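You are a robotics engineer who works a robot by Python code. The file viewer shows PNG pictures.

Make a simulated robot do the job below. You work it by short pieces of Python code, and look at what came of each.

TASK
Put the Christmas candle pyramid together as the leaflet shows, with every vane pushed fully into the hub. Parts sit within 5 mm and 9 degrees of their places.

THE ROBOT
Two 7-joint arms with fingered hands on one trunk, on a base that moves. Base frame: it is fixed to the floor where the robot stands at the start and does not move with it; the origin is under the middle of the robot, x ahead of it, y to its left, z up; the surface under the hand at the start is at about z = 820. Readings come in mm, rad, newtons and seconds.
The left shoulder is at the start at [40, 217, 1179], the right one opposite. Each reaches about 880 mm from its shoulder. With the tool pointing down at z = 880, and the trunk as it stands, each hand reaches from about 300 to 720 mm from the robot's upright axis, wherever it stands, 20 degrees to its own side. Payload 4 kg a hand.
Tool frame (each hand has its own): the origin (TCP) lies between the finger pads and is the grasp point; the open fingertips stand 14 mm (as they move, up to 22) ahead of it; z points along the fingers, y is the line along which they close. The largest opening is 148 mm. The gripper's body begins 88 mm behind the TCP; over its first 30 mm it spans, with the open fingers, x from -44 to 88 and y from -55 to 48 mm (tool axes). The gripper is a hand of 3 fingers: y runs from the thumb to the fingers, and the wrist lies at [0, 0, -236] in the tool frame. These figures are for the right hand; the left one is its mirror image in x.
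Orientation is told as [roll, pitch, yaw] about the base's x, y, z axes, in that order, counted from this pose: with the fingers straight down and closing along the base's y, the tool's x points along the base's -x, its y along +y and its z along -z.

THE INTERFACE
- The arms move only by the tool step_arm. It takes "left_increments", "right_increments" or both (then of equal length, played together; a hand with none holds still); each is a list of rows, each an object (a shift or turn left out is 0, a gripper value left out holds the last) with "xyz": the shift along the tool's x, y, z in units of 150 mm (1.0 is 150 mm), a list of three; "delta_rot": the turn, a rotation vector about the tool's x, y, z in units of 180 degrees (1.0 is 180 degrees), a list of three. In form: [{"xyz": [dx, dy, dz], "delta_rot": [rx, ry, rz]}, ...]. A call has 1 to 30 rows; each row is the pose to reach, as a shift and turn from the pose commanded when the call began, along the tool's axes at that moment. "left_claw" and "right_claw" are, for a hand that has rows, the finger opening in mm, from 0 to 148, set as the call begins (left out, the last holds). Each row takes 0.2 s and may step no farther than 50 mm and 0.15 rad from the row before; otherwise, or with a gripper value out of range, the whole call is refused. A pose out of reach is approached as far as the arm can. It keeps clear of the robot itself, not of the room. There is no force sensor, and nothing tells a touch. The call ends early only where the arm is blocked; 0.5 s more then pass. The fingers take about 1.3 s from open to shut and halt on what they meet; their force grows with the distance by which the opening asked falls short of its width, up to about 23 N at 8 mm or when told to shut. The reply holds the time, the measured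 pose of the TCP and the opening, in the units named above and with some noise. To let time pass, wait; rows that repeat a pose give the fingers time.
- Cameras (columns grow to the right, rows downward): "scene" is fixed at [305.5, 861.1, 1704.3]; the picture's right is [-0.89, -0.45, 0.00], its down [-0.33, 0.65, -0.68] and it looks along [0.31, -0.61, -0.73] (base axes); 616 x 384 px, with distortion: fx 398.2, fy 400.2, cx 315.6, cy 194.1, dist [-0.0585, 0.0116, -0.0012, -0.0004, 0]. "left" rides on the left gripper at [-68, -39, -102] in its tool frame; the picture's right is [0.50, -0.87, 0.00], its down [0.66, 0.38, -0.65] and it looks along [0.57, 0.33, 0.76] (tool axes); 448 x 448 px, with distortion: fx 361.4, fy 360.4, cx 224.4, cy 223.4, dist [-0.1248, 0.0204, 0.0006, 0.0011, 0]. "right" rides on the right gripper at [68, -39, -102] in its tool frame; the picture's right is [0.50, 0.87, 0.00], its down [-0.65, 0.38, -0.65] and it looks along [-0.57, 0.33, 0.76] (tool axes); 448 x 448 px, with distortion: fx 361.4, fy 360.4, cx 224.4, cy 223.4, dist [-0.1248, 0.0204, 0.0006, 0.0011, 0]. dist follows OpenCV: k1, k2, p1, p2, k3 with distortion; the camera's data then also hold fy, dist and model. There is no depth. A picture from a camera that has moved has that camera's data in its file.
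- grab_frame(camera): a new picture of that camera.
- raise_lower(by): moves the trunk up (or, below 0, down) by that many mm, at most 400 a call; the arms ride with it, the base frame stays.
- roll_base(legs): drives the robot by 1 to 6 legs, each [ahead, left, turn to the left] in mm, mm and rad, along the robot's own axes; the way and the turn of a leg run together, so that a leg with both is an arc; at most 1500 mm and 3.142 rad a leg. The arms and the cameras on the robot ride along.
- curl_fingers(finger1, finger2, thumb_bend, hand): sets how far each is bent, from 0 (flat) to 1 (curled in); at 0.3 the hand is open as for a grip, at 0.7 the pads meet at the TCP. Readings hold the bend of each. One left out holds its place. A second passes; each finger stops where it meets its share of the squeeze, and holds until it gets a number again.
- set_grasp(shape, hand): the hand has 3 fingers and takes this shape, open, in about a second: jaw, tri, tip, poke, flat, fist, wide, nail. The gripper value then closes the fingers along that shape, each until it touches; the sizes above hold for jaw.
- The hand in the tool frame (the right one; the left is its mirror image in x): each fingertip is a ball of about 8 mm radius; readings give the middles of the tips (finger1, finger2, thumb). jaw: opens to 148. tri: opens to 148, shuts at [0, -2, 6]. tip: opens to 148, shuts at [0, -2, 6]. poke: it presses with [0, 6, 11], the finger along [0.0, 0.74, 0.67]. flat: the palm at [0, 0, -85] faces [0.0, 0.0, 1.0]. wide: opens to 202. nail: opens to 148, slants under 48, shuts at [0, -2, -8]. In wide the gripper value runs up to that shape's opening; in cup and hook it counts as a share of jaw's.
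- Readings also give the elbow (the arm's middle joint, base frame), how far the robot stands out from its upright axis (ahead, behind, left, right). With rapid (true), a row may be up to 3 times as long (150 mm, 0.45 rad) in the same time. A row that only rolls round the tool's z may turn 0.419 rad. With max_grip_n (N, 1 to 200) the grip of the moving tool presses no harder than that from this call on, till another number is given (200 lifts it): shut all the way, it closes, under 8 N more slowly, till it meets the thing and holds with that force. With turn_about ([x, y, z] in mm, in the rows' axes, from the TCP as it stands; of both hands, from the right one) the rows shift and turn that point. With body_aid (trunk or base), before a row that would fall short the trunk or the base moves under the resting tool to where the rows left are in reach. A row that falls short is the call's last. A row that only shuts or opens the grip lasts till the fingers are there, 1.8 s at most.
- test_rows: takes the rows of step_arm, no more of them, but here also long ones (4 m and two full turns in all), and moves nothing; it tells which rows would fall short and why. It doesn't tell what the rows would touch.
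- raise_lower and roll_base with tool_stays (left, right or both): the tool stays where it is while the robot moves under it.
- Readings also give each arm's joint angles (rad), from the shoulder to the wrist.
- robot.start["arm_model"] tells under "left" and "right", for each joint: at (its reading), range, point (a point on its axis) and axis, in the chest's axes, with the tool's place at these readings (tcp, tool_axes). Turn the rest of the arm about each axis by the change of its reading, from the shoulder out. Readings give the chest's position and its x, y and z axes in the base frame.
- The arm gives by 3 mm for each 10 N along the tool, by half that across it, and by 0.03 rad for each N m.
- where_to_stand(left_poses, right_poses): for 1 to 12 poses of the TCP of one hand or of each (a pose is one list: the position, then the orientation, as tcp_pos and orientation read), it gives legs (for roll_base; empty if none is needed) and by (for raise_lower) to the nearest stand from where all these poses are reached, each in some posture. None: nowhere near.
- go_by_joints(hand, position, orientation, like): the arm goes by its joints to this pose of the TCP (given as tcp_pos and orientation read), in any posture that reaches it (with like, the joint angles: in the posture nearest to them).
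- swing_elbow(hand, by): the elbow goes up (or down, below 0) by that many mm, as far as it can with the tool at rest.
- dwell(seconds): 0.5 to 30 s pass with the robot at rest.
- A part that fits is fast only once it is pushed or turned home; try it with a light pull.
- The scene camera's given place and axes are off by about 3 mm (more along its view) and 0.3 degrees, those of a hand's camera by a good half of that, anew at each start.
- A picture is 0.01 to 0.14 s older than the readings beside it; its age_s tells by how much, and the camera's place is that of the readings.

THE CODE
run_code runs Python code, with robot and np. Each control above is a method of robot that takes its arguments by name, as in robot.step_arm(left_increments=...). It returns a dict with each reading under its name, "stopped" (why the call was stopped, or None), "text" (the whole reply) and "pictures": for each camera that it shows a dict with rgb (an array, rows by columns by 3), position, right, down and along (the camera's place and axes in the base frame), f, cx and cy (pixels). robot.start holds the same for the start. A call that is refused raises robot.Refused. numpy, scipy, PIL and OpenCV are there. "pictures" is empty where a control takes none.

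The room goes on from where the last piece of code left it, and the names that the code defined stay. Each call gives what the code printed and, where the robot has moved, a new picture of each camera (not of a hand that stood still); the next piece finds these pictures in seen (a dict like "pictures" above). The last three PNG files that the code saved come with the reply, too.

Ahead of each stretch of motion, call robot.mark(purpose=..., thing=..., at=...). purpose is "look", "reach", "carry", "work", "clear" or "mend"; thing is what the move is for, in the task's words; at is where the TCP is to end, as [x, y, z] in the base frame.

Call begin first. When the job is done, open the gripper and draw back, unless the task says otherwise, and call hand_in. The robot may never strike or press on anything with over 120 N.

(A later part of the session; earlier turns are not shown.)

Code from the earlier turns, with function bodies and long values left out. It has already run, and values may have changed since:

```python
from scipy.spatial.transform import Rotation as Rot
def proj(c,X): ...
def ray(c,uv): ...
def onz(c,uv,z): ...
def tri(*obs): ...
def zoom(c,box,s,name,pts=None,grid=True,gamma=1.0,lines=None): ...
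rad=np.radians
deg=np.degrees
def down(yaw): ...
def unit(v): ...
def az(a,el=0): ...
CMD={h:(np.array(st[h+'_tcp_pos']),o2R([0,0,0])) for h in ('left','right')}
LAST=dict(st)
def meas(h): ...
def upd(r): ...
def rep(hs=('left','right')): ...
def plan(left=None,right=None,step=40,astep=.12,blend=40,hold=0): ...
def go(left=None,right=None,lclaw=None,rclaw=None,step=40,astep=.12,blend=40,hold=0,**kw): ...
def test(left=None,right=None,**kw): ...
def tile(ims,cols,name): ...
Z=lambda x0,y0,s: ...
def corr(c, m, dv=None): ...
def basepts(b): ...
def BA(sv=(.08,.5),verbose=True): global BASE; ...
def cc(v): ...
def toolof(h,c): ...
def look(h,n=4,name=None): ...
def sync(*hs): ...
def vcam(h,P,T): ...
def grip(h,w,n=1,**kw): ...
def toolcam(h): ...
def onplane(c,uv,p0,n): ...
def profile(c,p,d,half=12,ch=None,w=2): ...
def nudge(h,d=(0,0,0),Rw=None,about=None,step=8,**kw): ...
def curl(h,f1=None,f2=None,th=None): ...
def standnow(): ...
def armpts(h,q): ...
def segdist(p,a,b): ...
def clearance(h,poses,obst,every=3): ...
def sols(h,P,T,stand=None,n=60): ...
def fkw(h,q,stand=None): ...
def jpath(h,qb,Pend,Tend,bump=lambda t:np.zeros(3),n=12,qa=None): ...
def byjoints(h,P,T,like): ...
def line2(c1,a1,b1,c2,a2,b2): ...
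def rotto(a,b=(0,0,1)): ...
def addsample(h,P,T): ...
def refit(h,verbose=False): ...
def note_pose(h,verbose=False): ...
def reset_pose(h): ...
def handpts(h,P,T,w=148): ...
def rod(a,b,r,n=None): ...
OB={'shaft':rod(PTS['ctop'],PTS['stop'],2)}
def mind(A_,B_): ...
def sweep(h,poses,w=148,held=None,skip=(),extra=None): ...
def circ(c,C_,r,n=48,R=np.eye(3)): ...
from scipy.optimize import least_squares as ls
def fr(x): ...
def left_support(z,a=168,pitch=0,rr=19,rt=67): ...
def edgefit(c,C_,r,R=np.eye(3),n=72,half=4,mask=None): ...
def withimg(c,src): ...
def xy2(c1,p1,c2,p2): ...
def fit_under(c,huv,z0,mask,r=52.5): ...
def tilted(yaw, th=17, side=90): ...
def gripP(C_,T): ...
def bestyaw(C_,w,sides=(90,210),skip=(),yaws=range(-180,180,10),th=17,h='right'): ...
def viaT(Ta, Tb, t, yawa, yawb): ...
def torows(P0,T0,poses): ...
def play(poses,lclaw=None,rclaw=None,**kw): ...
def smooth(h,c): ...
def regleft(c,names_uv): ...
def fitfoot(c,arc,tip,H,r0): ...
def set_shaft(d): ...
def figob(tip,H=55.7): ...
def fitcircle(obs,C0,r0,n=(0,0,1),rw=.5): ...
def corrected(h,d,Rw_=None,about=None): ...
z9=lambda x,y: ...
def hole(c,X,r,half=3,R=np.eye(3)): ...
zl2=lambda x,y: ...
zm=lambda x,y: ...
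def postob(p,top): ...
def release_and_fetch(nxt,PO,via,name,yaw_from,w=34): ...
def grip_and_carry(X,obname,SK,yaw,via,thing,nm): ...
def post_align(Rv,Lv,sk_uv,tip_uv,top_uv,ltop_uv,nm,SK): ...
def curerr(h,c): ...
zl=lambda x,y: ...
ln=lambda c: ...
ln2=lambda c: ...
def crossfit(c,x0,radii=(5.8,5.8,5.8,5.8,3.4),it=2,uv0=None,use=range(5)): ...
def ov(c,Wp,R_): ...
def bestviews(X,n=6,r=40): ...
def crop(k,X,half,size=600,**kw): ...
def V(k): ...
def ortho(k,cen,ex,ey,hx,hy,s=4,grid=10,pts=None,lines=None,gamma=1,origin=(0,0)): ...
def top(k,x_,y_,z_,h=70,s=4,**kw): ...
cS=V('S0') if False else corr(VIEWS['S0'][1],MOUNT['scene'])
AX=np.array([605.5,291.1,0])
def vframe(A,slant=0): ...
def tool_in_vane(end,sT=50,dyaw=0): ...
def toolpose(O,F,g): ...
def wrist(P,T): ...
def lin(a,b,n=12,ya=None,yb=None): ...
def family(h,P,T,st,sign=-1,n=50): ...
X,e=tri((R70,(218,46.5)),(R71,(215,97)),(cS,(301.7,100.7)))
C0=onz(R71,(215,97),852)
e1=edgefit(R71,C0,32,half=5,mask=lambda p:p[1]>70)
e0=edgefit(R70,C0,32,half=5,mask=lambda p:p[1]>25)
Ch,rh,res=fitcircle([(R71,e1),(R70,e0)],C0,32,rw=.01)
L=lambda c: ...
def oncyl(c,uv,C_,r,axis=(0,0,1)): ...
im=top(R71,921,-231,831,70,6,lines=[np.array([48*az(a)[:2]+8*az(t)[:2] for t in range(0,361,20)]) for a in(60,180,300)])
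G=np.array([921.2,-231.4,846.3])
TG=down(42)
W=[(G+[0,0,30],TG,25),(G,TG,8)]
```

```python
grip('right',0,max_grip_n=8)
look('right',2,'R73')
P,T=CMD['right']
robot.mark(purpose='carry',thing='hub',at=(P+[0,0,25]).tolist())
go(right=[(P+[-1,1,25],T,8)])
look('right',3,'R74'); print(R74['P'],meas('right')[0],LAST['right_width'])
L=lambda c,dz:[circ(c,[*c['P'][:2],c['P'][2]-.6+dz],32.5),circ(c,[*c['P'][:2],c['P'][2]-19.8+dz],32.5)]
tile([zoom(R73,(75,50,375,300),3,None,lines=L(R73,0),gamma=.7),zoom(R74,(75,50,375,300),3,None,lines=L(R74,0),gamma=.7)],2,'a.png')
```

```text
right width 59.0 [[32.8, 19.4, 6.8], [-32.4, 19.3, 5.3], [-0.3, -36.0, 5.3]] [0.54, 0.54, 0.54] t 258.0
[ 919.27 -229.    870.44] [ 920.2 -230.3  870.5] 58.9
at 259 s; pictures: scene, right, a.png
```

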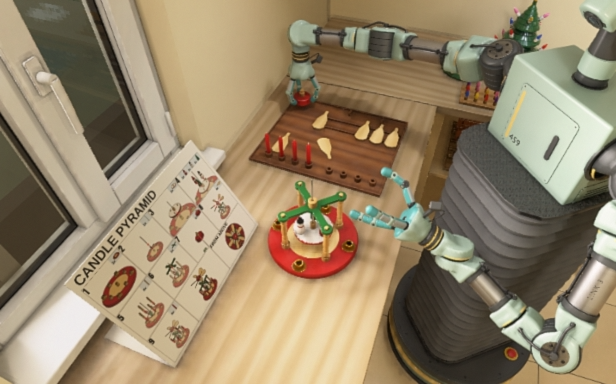

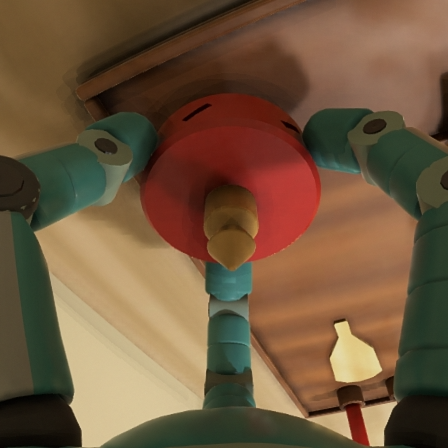

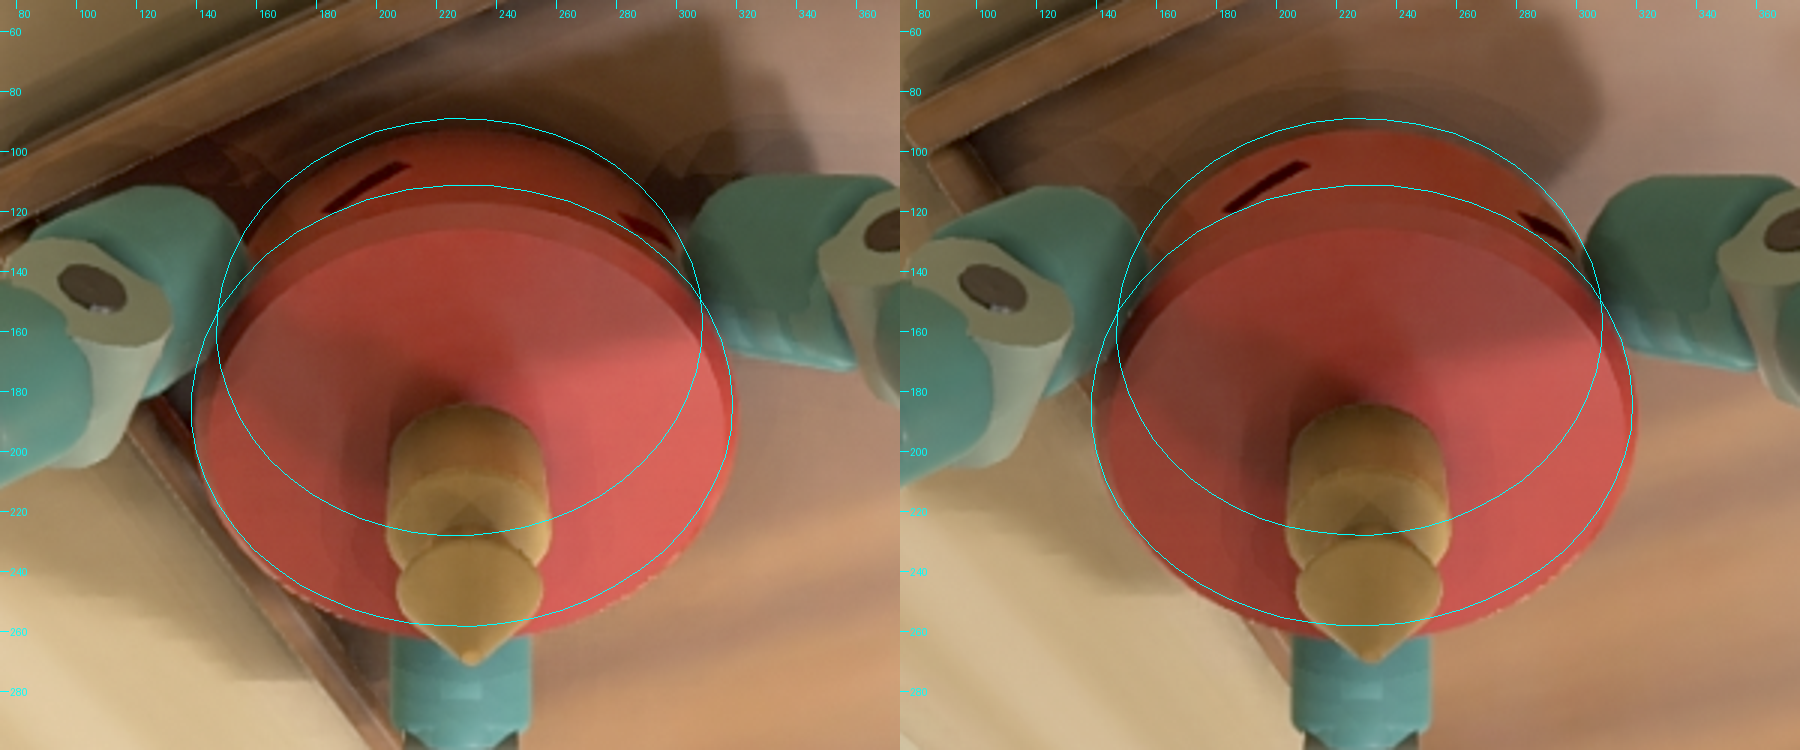

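```python
STn,e=tri((R68,(229,150)),(R69,(170.5,206.5)),(L71,(186,122))); print(STn,e)
def hubtop(c,C0,mask=None):
    X=np.array(C0,float); e1=edgefit(c,X,30.5,half=4,mask=mask)
    s=ls(lambda x:np.linalg.norm(np.array([onz(c,p,X[2]) for p in e1])[:,:2]-x[:2],axis=1)-x[2],[*X[:2],30.5],loss='soft_l1',f_scale=.3); return s.x
off=hubtop(R74,R74['P']+[.6,1.9,1.7],mask=lambda p:p[1]<175); print(off, R74['P'])
hoff=np.array([*(off[:2]-R74['P'][:2]),0]); print(hoff)
robot.mark(purpose='carry',thing='hub',at=[STn[0],STn[1],1085])
r=upd(robot.raise_lower(by=100,tool_stays='left'))
reset_pose('right'); P,T=CMD['right']; look('right',2,'R75')
Pe=np.array([STn[0],STn[1],1085.])-hoff
W=[(np.array([780,-20,1060.]),TG),(Pe+[15,-60,3],TG),(Pe,TG,20)]
ps=plan(right=W,blend=80)['right']; sweep('right',ps,60,held=np.array([[*(25*az(a)[:2]),10,10] for a in range(0,360,30)]))
go(right=W,blend=80)
look('right',4,'R76'); look('left',4,'L76'); note_pose('right',True); rep()
tile([zoom(R76,(0,0,448,448),2,None),zoom(L76,(75,0,300,225),4,None)],2,'a.png')
```

```text
[ 605.8   292.62 1053.36] [[0.1, 0.5], [-0.2, 2.0], [1.5, 1.1]]
[ 919.49 -226.78   30.85] [ 919.27 -229.    870.44]
[0.22 2.22 0.  ]
closest [('shaft', (np.float64(11.2), 16)), ('cross', (np.float64(79.2), 16)), ('pb', (np.float64(96.8), 13)), ('pa', (np.float64(101.9), 15)), ('pc', (np.float64(105.5), 18))] of 19
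right cam-cmd [-0.86  0.41 -1.32] [-0.26 -0.06 -0.25] read-cmd [-0.08  0.6  -2.4 ]
left tcp [ 469.1  256.9 1025.6] err [0.38 0.05 0.98] rot err [-0.03 -0.04  0.01] w 113.1 q [0.379, 0.405, -1.267, 1.721, -1.766, -0.834, -1.604]
right tcp [ 605.5  291.  1082.6] err [-0.18 -0.01 -0.78] rot err [-0.07  0.01 -0.15] w 58.7 q [1.464, 0.41, -1.314, 1.396, 2.21, -2.203, 0.234]
t 266.0 base [112.7, -26.7, 0.798] chest [116.1, -23.6, 1302.3]
at 266 s; pictures: scene, right, a.png
```

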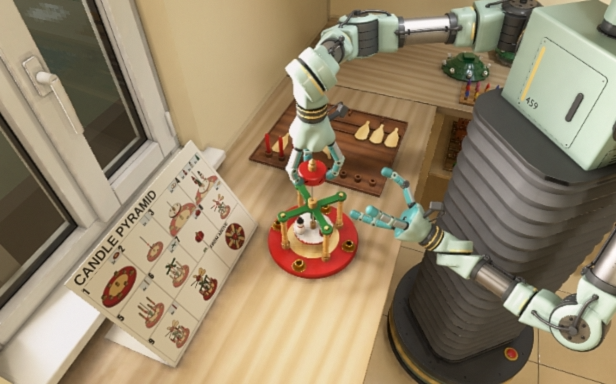

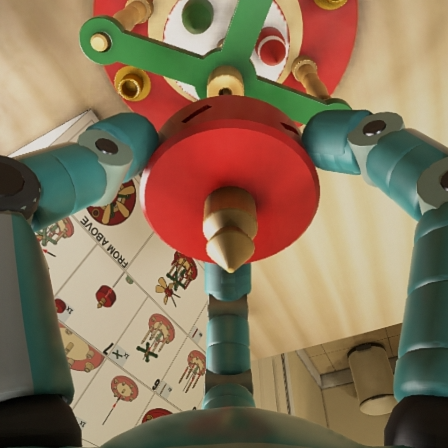

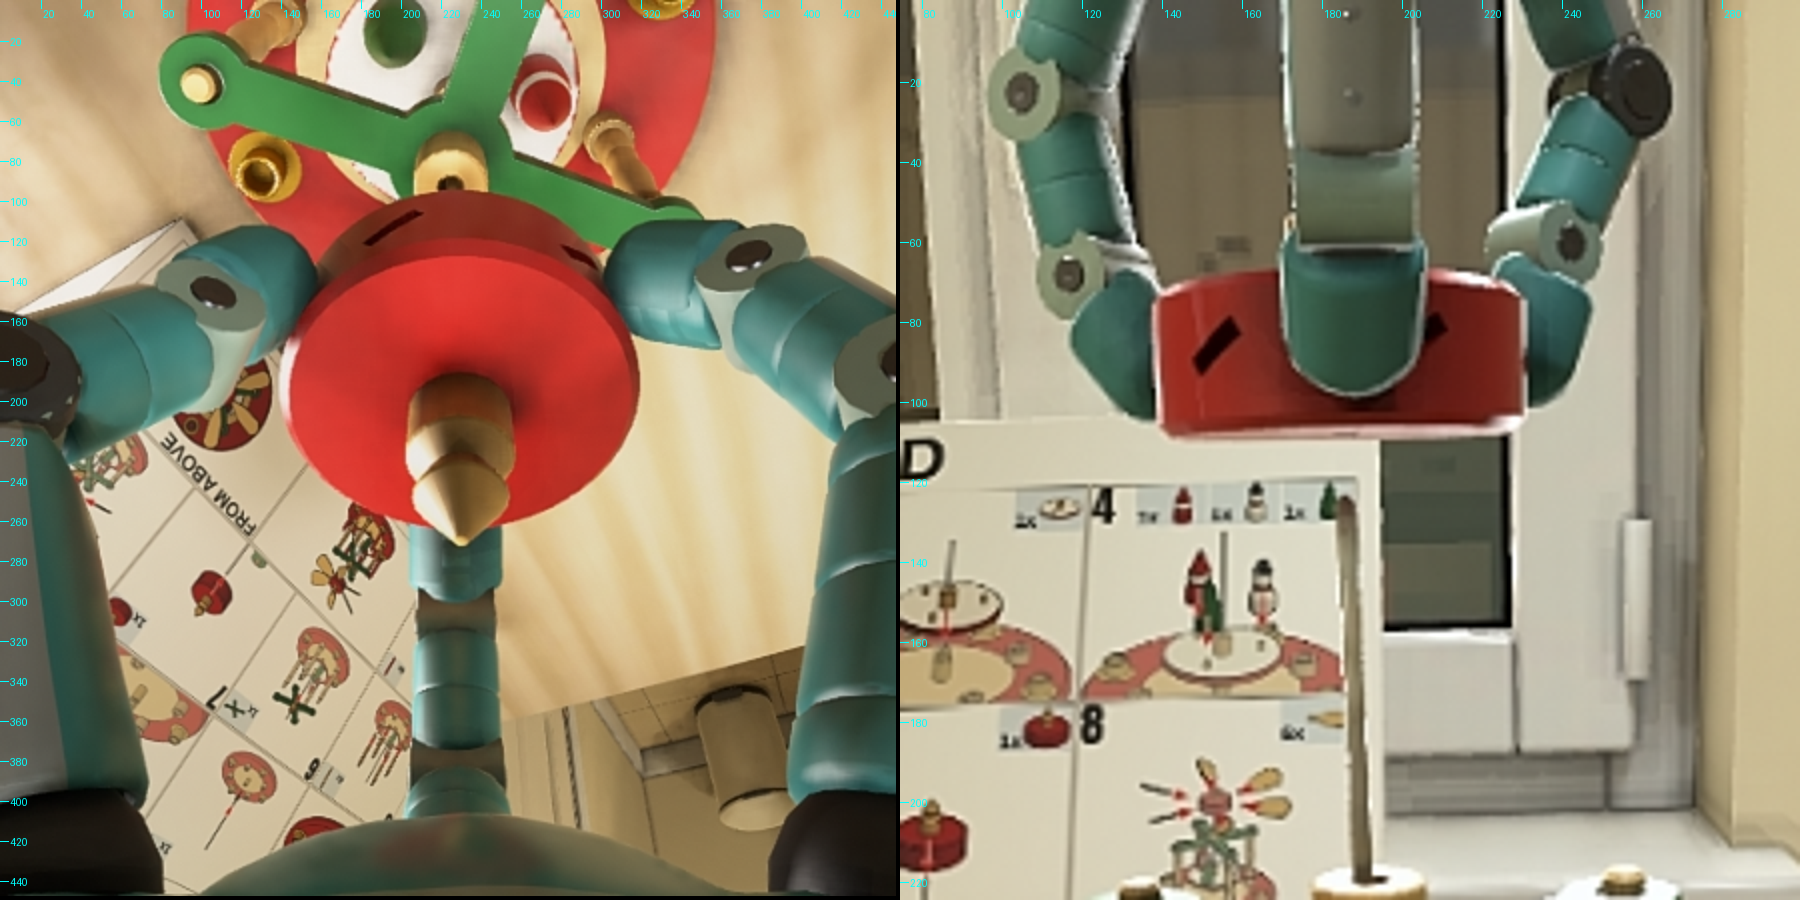

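```python
print(R76['P'],L76['position'])
tile([zoom(L76,(130,58,190,118),14,None,gamma=.7),zoom(L76,(180,58,240,118),14,None,gamma=.7),zoom(R76,(170,65,250,145),10,None,gamma=.6),zoom(R69,(155,110,215,220),7,None,gamma=.8)],2,'a.png')
```

```text
[ 604.72  290.81 1083.68] [ 344.09  246.09 1053.58]
at 266 s; pictures: a.png
```

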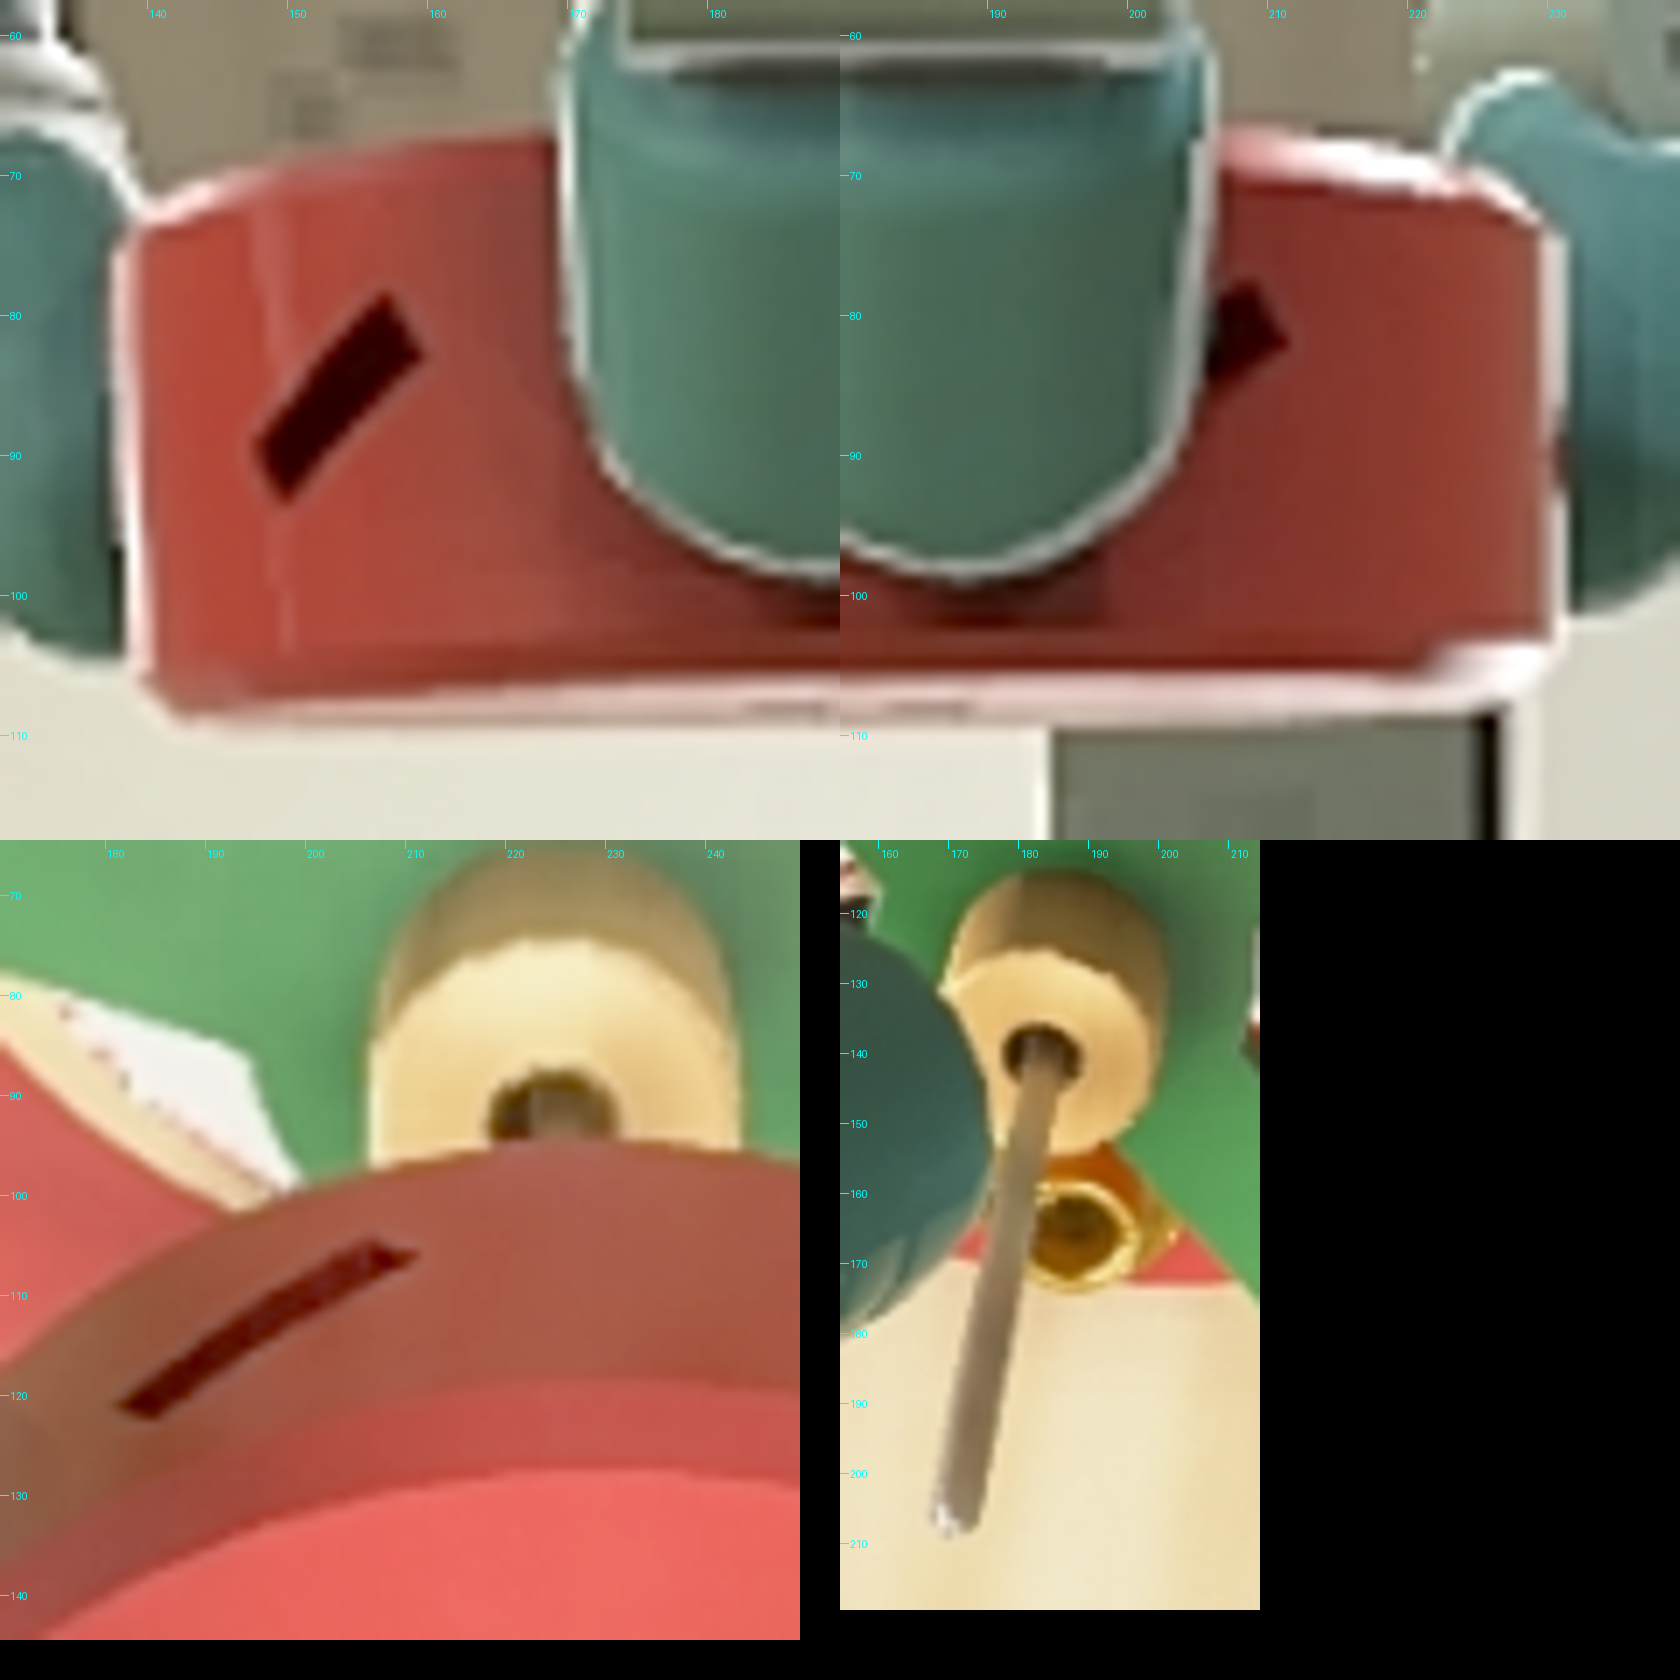

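```python
def slotcorn(A,R,Wd,th,sl):
    F=vframe(A,sl); out=[]
    for a,b in((1,1),(1,-1),(-1,-1),(-1,1)):
        v=F[:,1]*a*Wd/2+F[:,2]*b*th/2; out.append(v+F[:,0]*np.sqrt(R*R-v[0]**2-v[1]**2))
    return np.array(out)   # high-upper, high-lower, low-lower, low-upper
eT=edgefit(R76,R76['P']+hoff+[0,0,2.5],30.7,half=4,mask=lambda p:p[1]<180)
eC=edgefit(R76,R76['P']+hoff+[0,0,0],32.5,half=3,mask=lambda p:(p[1]>195 and abs(p[0]-228)>28))
def cdist(c,C_,r,R_,pts):
    uv=circ(c,C_,r,720,R_); cen=uv.mean(0); out=[]
    for p in pts:
        i=min(np.argmin(np.linalg.norm(uv-p,axis=1)),719); tg=unit(uv[i+1]-uv[i-1 if i else 719]); nn=np.array([tg[1],-tg[0]]); nn*=np.sign(nn@(uv[i]-cen)); out.append((p-uv[i])@nn)
    return np.array(out)
def f(x):
    C_=x[:3]; R_=Rot.from_rotvec(rad(np.array([x[3],x[4],0]))).as_matrix(); A0,R,Wd,th,sl,zt,zb,ch=x[5:13]; dl=x[13:16]
    S=lambda k:C_+slotcorn(A0+60*k,R,Wd,th,sl)@R_.T
    r=[(proj(L76,S(-2)+dl)-[(157.2,78),(160,82.7),(149.8,93.7),(147.2,89.2)]).ravel(),(proj(L76,S(-1)[:2]+dl)-[(208.6,77.5),(211.7,82)]).ravel(),
       (proj(R76,S(0))-[(184.5,122.5),(181,121),(207,104),(211.5,105.7)]).ravel()]
    Zc=lambda z:C_+R_@[0,0,z]
    r.append(cdist(R76,Zc(zt),R-ch,R_,eT)*.5); r.append(cdist(R76,Zc(zt-ch),R,R_,[(228,118.3),(200,122.5),(250,120)]+list(eC))*.5)
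    r.append(cdist(R76,Zc(zb+ch),R,R_,[(228,94.3),(200,98.5),(250,96.8),(180,108.5)]))
    r.append(proj(L76,Zc(zb)+dl)-(185.5,108.1))
    for z,uL,uR in((zt-ch-1,137.7,231.2),(zb+ch+1,139.6,231.0)):
        uv=circ(L76,Zc(z)+dl,R,360,R_); r.append([uv[:,0].min()-uL,uv[:,0].max()-uR])
    r.append(cdist(L76,Zc(zt)+dl,R-ch,R_,[(168,66.8),(210,66.7),(220,68.2),(152,68.8)]))
    r.append(dl/1.5); r.append([(ch-2)/.5,(R-32.5)/.5])
    return np.concatenate([np.ravel(a) for a in r])
s=ls(f,[605,293,1077,0,0,270,32.5,11,4,35,10,-14,2,0,0,0],loss='soft_l1'); print(s.x); print(s.fun[:20].round(1),np.abs(s.fun).mean()); print(s.fun[-16:].round(1))
HX=s.x
Rh=Rot.from_rotvec(rad(np.array([HX[3],HX[4],0]))).as_matrix(); hb=HX[:3]+Rh@[0,0,HX[11]]; print('hole',hb)
print('boss hole (this view)',onz(R76,(224.7,92.5),982.3),'shaft there',onz(R76,(226,92.5),982.3),' R69 boss',onz(R69,(183.5,140),982.3),'R68 boss',onz(R68,(228,91),982.3))
print('tip in left',onplane(L76,(185.3,123),[605.8,0,0],[1,0,0]), 'hole in left',hb+HX[13:16])
```

```text
[ 604.74  291.96 1076.09   -0.06    0.31  272.02   32.19   10.87    3.29   33.95   11.17  -13.03    2.07    0.13    1.44    0.59]
[ 0.1  0.3 -0.  -0.1 -0.3 -0.1  0.3  0.2  0.5 -0.1 -0.   0.   0.3 -0.3 -0.2  0.2 -0.2  0.1  0.4  0.4] 0.196356317571498
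[ 0.2  0.1  0.1 -0.  -0.1 -0.5  0.3 -0.2  0.2  0.1 -0.3  0.1  1.   0.4  0.1 -0.6]
hole [ 604.67  291.95 1063.06]
boss hole (this view) [605.64 289.52 982.3 ] shaft there [604.93 289.76 982.3 ]  R69 boss [605.98 290.04 982.3 ] R68 boss [606.45 290.77 982.3 ]
tip in left [ 605.8   294.16 1053.37] hole in left [ 604.79  293.39 1063.65]
at 266 s; pictures: none, as the robot has not moved
```

```python
P,T=CMD['right']; d=np.array([.1,.7,0])
robot.mark(purpose='carry',thing='hub',at=(P+d+[0,0,-27]).tolist())
go(right=[(P+d+[0,0,-6],T,3.5),(P+d+[0,0,-15],T,2.5),(P+d+[0,-.5,-27],T,4)],blend=.5)
look('right',3,'R77'); look('left',3,'L77'); rep(('right',)); print(R77['P'])
print(np.abs(R77['rgb'][110:260,170:290].astype(float)-R76['rgb'][110:260,170:290]).mean())
tile([zoom(R77,(130,75,330,275),4,None,lines=[circ(R76,HX[:3]+[0,0,11.2],30.1)]),zoom(L77,(90,40,290,240),4,None)],2,'a.png')
```

```text
right tcp [ 606.2  291.  1055.4] err [ 0.42 -0.21 -0.98] rot err [-0.07  0.01 -0.15] w 58.3 q [1.405, 0.41, -1.304, 1.395, 2.135, -2.164, 0.199]
t 269.3 base [112.7, -26.7, 0.798] chest [116.0, -23.4, 1302.3]
[ 605.75  291.09 1055.8 ]
5.663666666666667
at 269 s; pictures: scene, right, a.png
```

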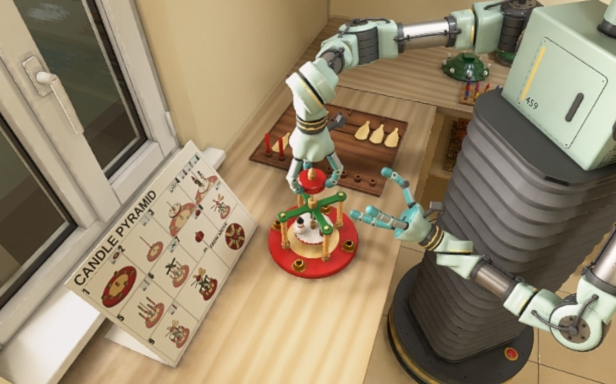

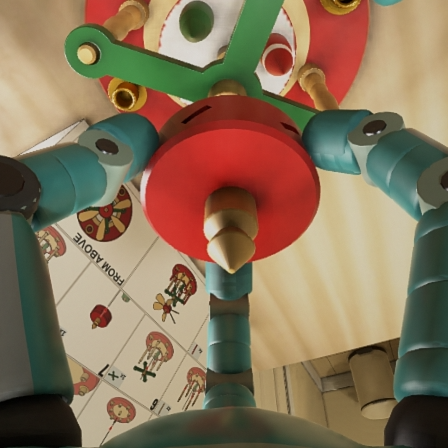

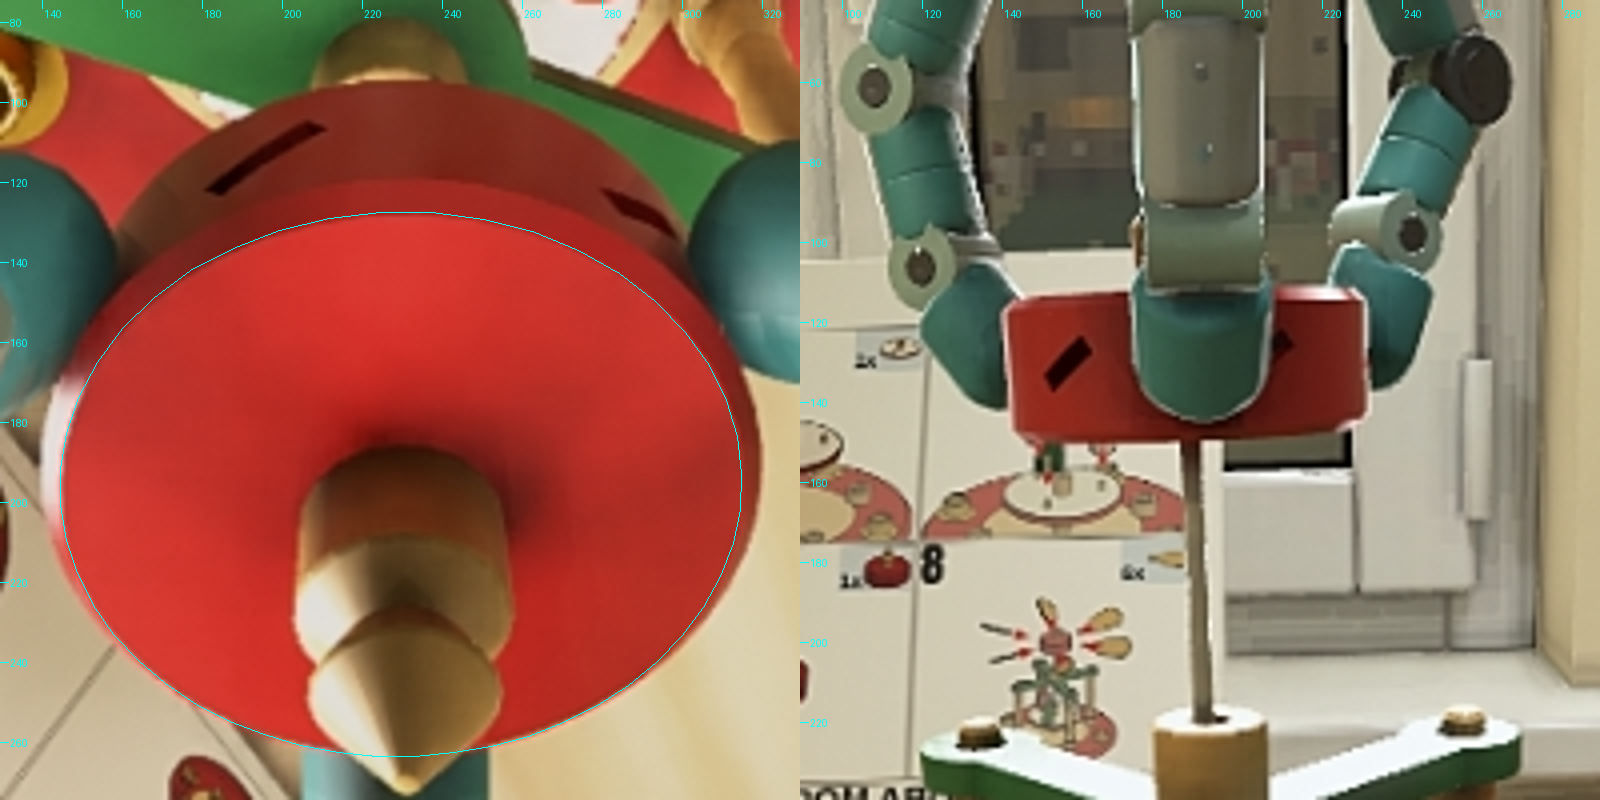

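```python
P,T=CMD['right']
robot.mark(purpose='carry',thing='hub',at=(P+[0,0,-8]).tolist())
go(right=[(P+[0,-.5,-8],T,2.5)])
look('right',3,'R78'); look('left',3,'L78'); rep(('right',)); print(R78['P'])
tile([zoom(R78,(130,75,330,275),4,None,lines=[circ(R76,HX[:3]+[0,0,11.2],30.1)]),zoom(L78,(90,40,290,240),4,None)],2,'a.png')
```

```text
right tcp [ 605.4  291.7 1051.8] err [-0.38  0.99  3.42] rot err [ 0.09 -0.   -0.15] w 58.5 q [1.396, 0.407, -1.299, 1.384, 2.121, -2.157, 0.185]
t 270.6 base [112.7, -26.7, 0.798] chest [115.5, -23.5, 1302.5]
[ 607.56  292.31 1052.03]
at 271 s; pictures: scene, right, a.png
```

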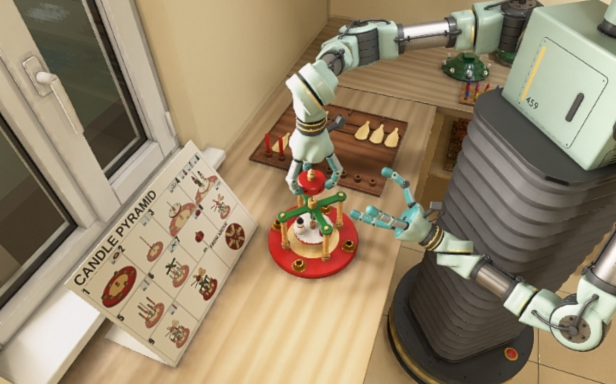

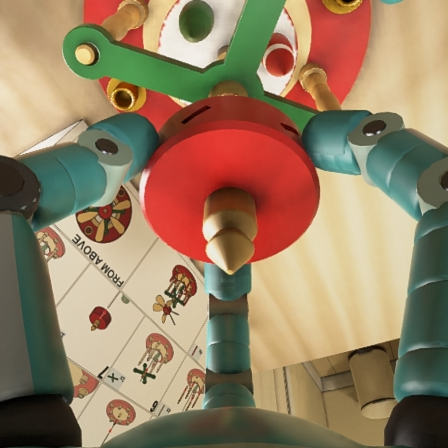

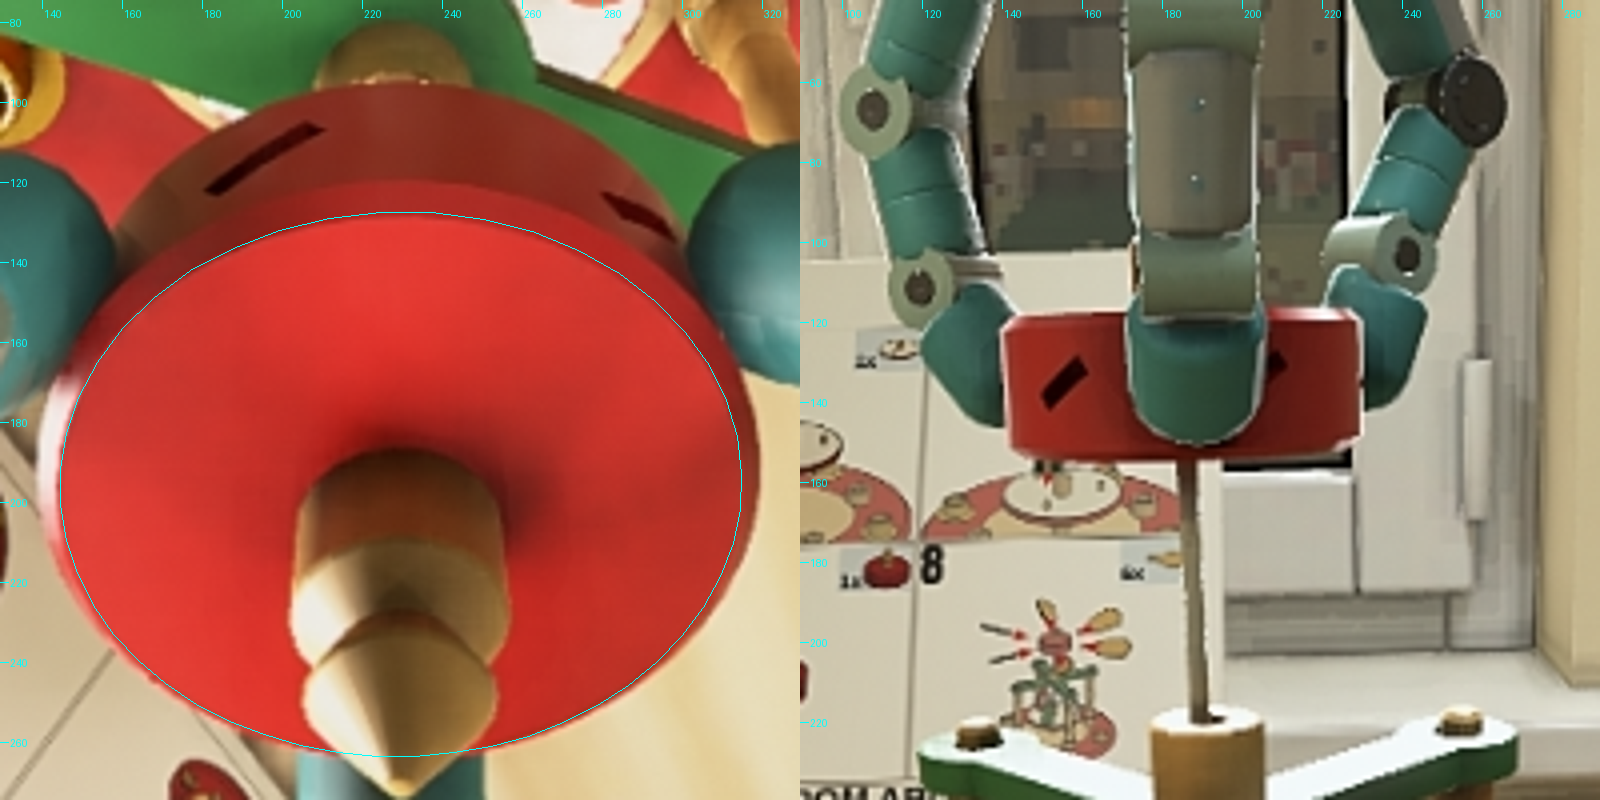

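```python
P,T=CMD['right']
robot.mark(purpose='clear',thing='hub',at=(P+[0,0,65]).tolist())
go(right=[(P+[0,0,3.5],T,1)],rclaw=84)
go(right=[(P+[0,0,15],T,8),(P+[0,0,68],T,25)],blend=4)
look('right',4,'R79'); look('left',4,'L79'); note_pose('right',True)
OB['hub']=np.r_[[[*(AX[:2]+21*az(a)[:2]),1044,13] for a in range(0,360,30)],rod(AX+[0,0,1056],AX+[0,0,1082],10)]
gE=tool_in_vane('f1',53)
O3=np.array([661.8,-246.8,834.3]); Pg,Tg=toolpose(O3,vframe(95),gE); print(Pg)
P,T=CMD['right']
W=[(np.array([615,190,1115.]),down(25)),(np.array([645,-80,1000.]),down(-35)),(Pg+[0,0,45],Tg,30)]
ps=plan(right=W,blend=80)['right']; sweep('right',ps,84)
test(right=W,blend=80)
tile([zoom(R79,(130,45,330,245),4,None),zoom(L79,(90,40,290,240),4,None)],2,'a.png')
```

```text
right cam-cmd [2.11 0.64 1.77] [-0.   -0.02 -0.15] read-cmd [1.72 0.79 1.12]
[ 657.18 -194.    840.  ]
closest [('hub', (np.float64(20.5), 1)), ('shaft', (np.float64(52.3), 1)), ('cand1', (np.float64(117.1), 9)), ('cross', (np.float64(117.2), 1)), ('pb', (np.float64(125.3), 3))] of 19
19 rows: every row is in reach
right fingertips at the last pose, as now bent (base frame): [[653.0, -145.0, 879.0], [702.0, -215.0, 879.0], [616.0, -223.0, 879.0]]
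at 274 s; pictures: scene, right, a.png
```

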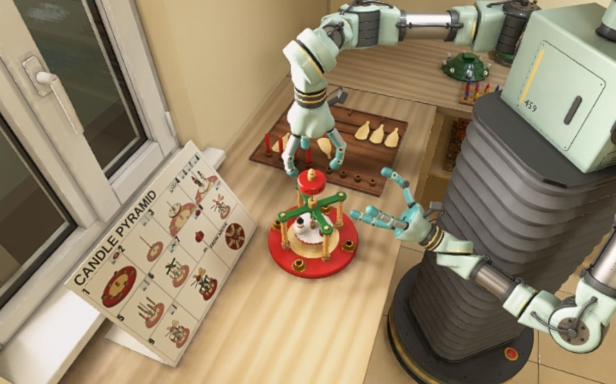

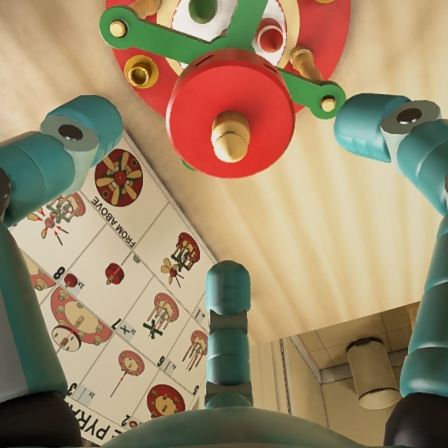

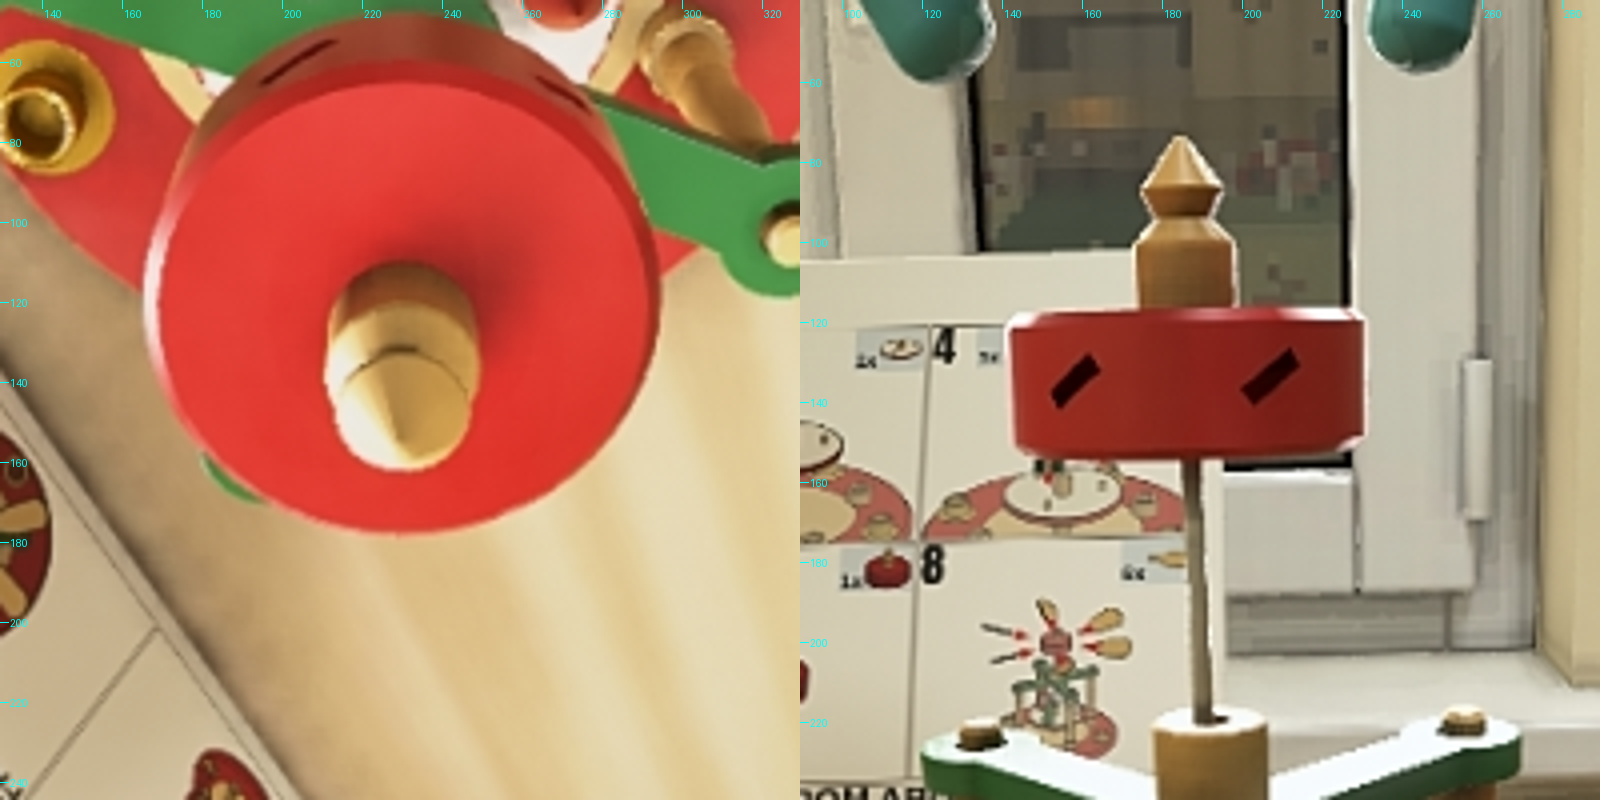

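```python
robot.mark(purpose='reach',thing='vane',at=Pg.tolist())
go(right=W,blend=80,rclaw=38)
curl('right',f1=.36)
look('right',4,'R80'); note_pose('right',True)
OUT=np.array([(0,4.3),(1,5),(20,5),(50,18),(94,21),(103,12),(106,0)]); OUT=np.r_[OUT,OUT[-2::-1]*[1,-1],OUT[:1]]
def voutline(O,F,dn=1.2): return np.array(O)+OUT[:,:1]*F[:,0]+OUT[:,1:]*F[:,1]+dn*F[:,2]
im=top(R80,655,-195,835.5,70,6,lines=[voutline(O3,vframe(95))[:,:2]-[655,-195]])
tile([zoom(R80,(0,0,448,448),2,None),im],2,'a.png')
```

```text
right width 54.0 [[43.3, 25.3, 9.3], [-22.6, 13.4, 5.8], [-0.2, -27.2, 6.2]] [0.46, 0.6, 0.6] t 281.0
right cam-cmd [ 1.15 -0.76  0.69] [-0.01  0.18  0.1 ] read-cmd [ 1.22 -0.6   0.6 ]
at 281 s; pictures: scene, right, a.png
```

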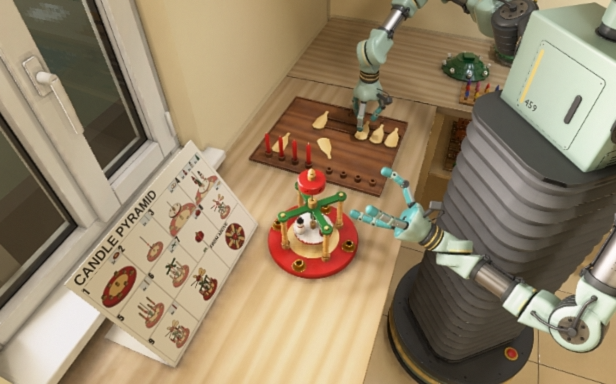

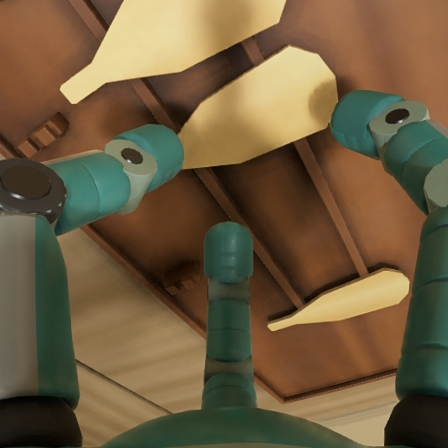

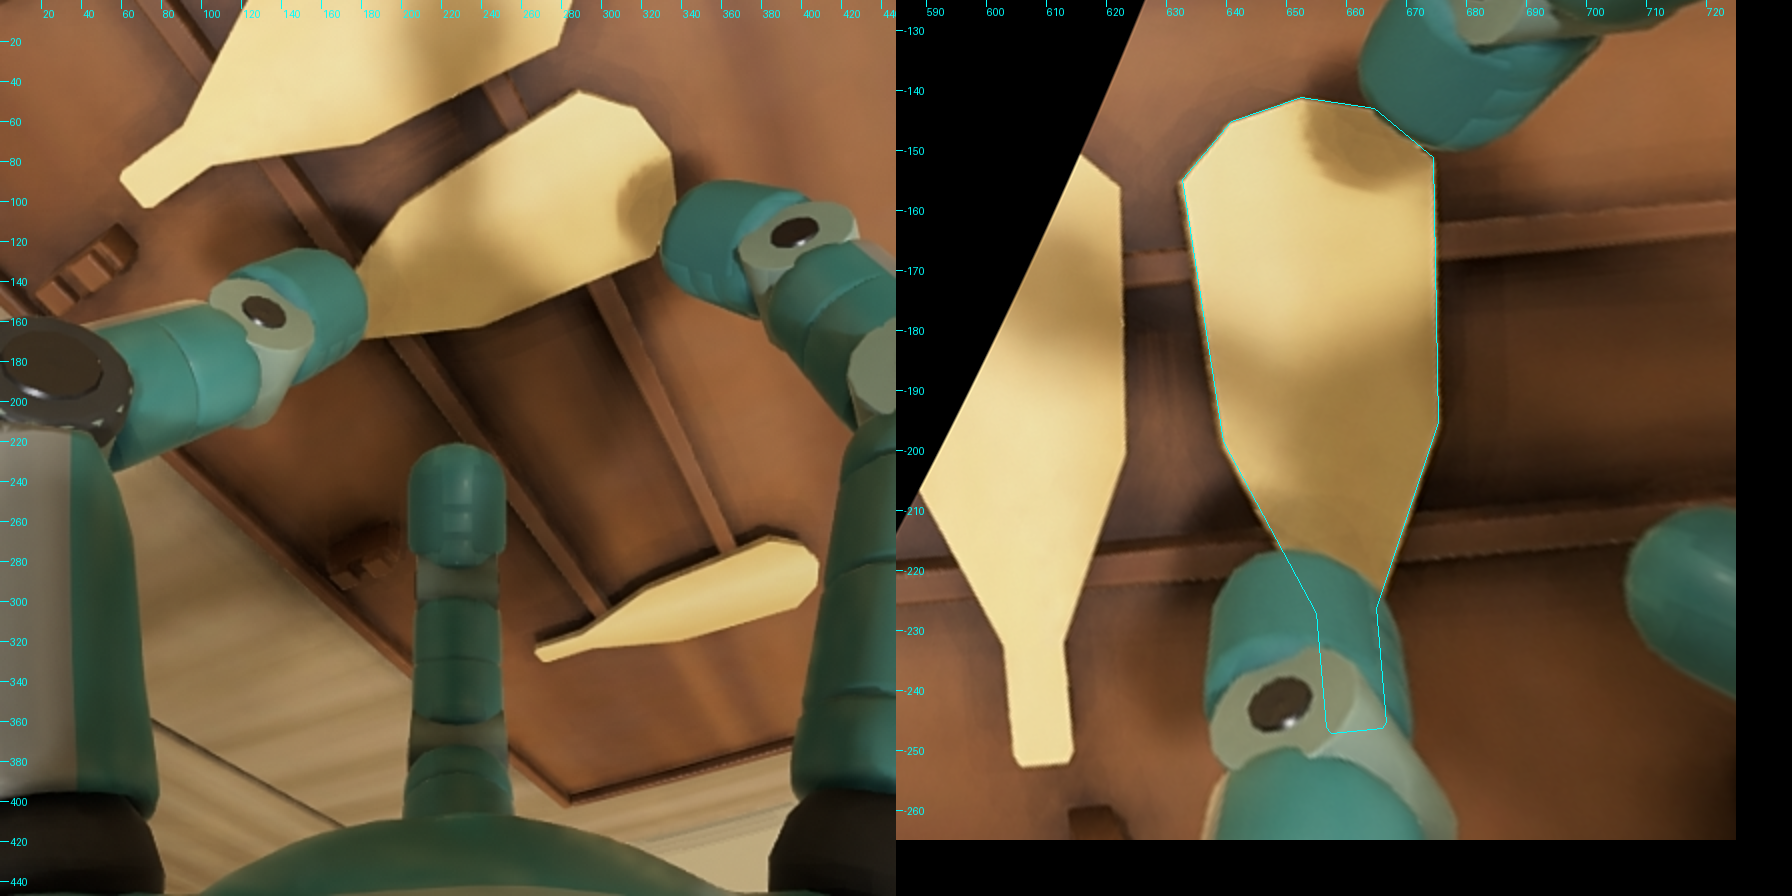

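```python
r=robot.grab_frame(camera='right'); print(r.keys()); print(r.get('right_fingertips'),r.get('right_bend'),r.get('time'))
for b in (50,60,68): print(b,proj(R80,R80['P']+R80['T']@[b*.866,b*.5,5.7]))
```

```text
dict_keys(['stopped', 'text', 'taken', 'pictures'])
None None None
50 [357.9  127.37]
60 [386.43 114.23]
68 [409.7  103.57]
at 281 s; pictures: none, as the robot has not moved
```

```python
r=curl('right',.37,.555,.587); print(r['text'][:600])
look('right',2,'R81')
```

```text
right width 71.7 [[58.6, 34.7, 6.4], [-31.0, 17.8, 6.5], [0.3, -30.2, 6.4]] [0.38, 0.55, 0.58] t 282.0
time: 282.0
left_tcp_pos: [470.4, 256.2, 1025.3]
left_orientation: [-2.335, -0.91, 2.29]
left_width: 113.1
left_shape: fingers
left_bend: [0.3, 0.3, 0.36]
left_fingertips: [[-71.7, 40.8, 6.2], [71.3, 41.5, 6.0], [0.4, -66.0, 6.2]]
left_joint angles: [0.382, 0.41, -1.258, 1.742, -1.745, -0.815, -1.628]
left_elbow: [-1.1, 335.4, 979.2]
right_tcp_pos: [658.4, -194.7, 885.6]
right_orientation: [-0.002, 0.002, -0.959]
right_width: 71.7
right_shape: fingers
right_bend: [0.38, 0.55, 0.58]
right_fingertips: [[58.6, 34.7, 6.4], [-31.0, 17.8, 6.5], [0.3, -30.2, 6.4]]
right_joint angles: [1.044, 1.625, -
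at 282 s; pictures: scene, right
```

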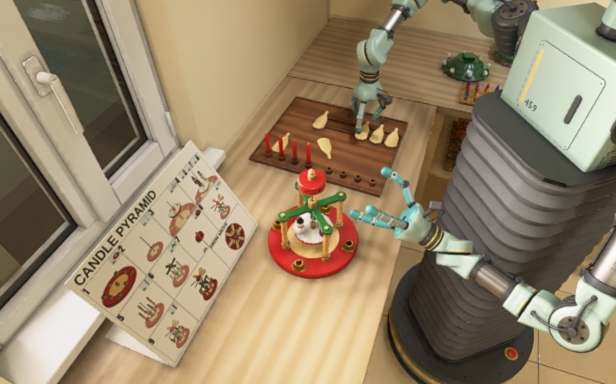

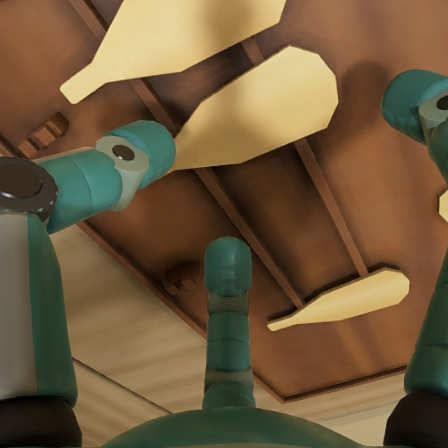

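```python
gE=tool_in_vane('f1',57); Pg,Tg=toolpose(O3,vframe(95),gE); Pg=Pg+[0,0,.2]
print(CMD['right'][0],curerr('right',R81))
robot.mark(purpose='reach',thing='vane',at=Pg.tolist())
go(right=[(Pg+[0,0,14],Tg,15),(Pg,Tg,5)],blend=3)
look('right',3,'R82'); rep(('right',)); print(R82['P'],LAST['right_fingertips'])
zoom(R82,(0,0,448,448),3,'a.png',lines=[proj(R82,voutline(O3,vframe(95)))])
```

```text
[ 657.52 -194.22  885.23] [ 0.85 -0.52  0.41]
right tcp [ 656.7 -189.8  841.2] err [-0.13  0.22  1.  ] rot err [0.   0.   0.05] w 72.9 q [0.97, 1.538, -1.751, 1.936, 1.475, -1.005, 0.986]
t 284.0 base [112.7, -26.7, 0.798] chest [114.9, -24.6, 1294.9]
[ 656.22 -189.72  840.78] [[60.7, 34.7, 5.7], [-30.4, 18.1, 5.7], [0.3, -30.2, 6.4]]
at 284 s; pictures: scene, right, a.png
```

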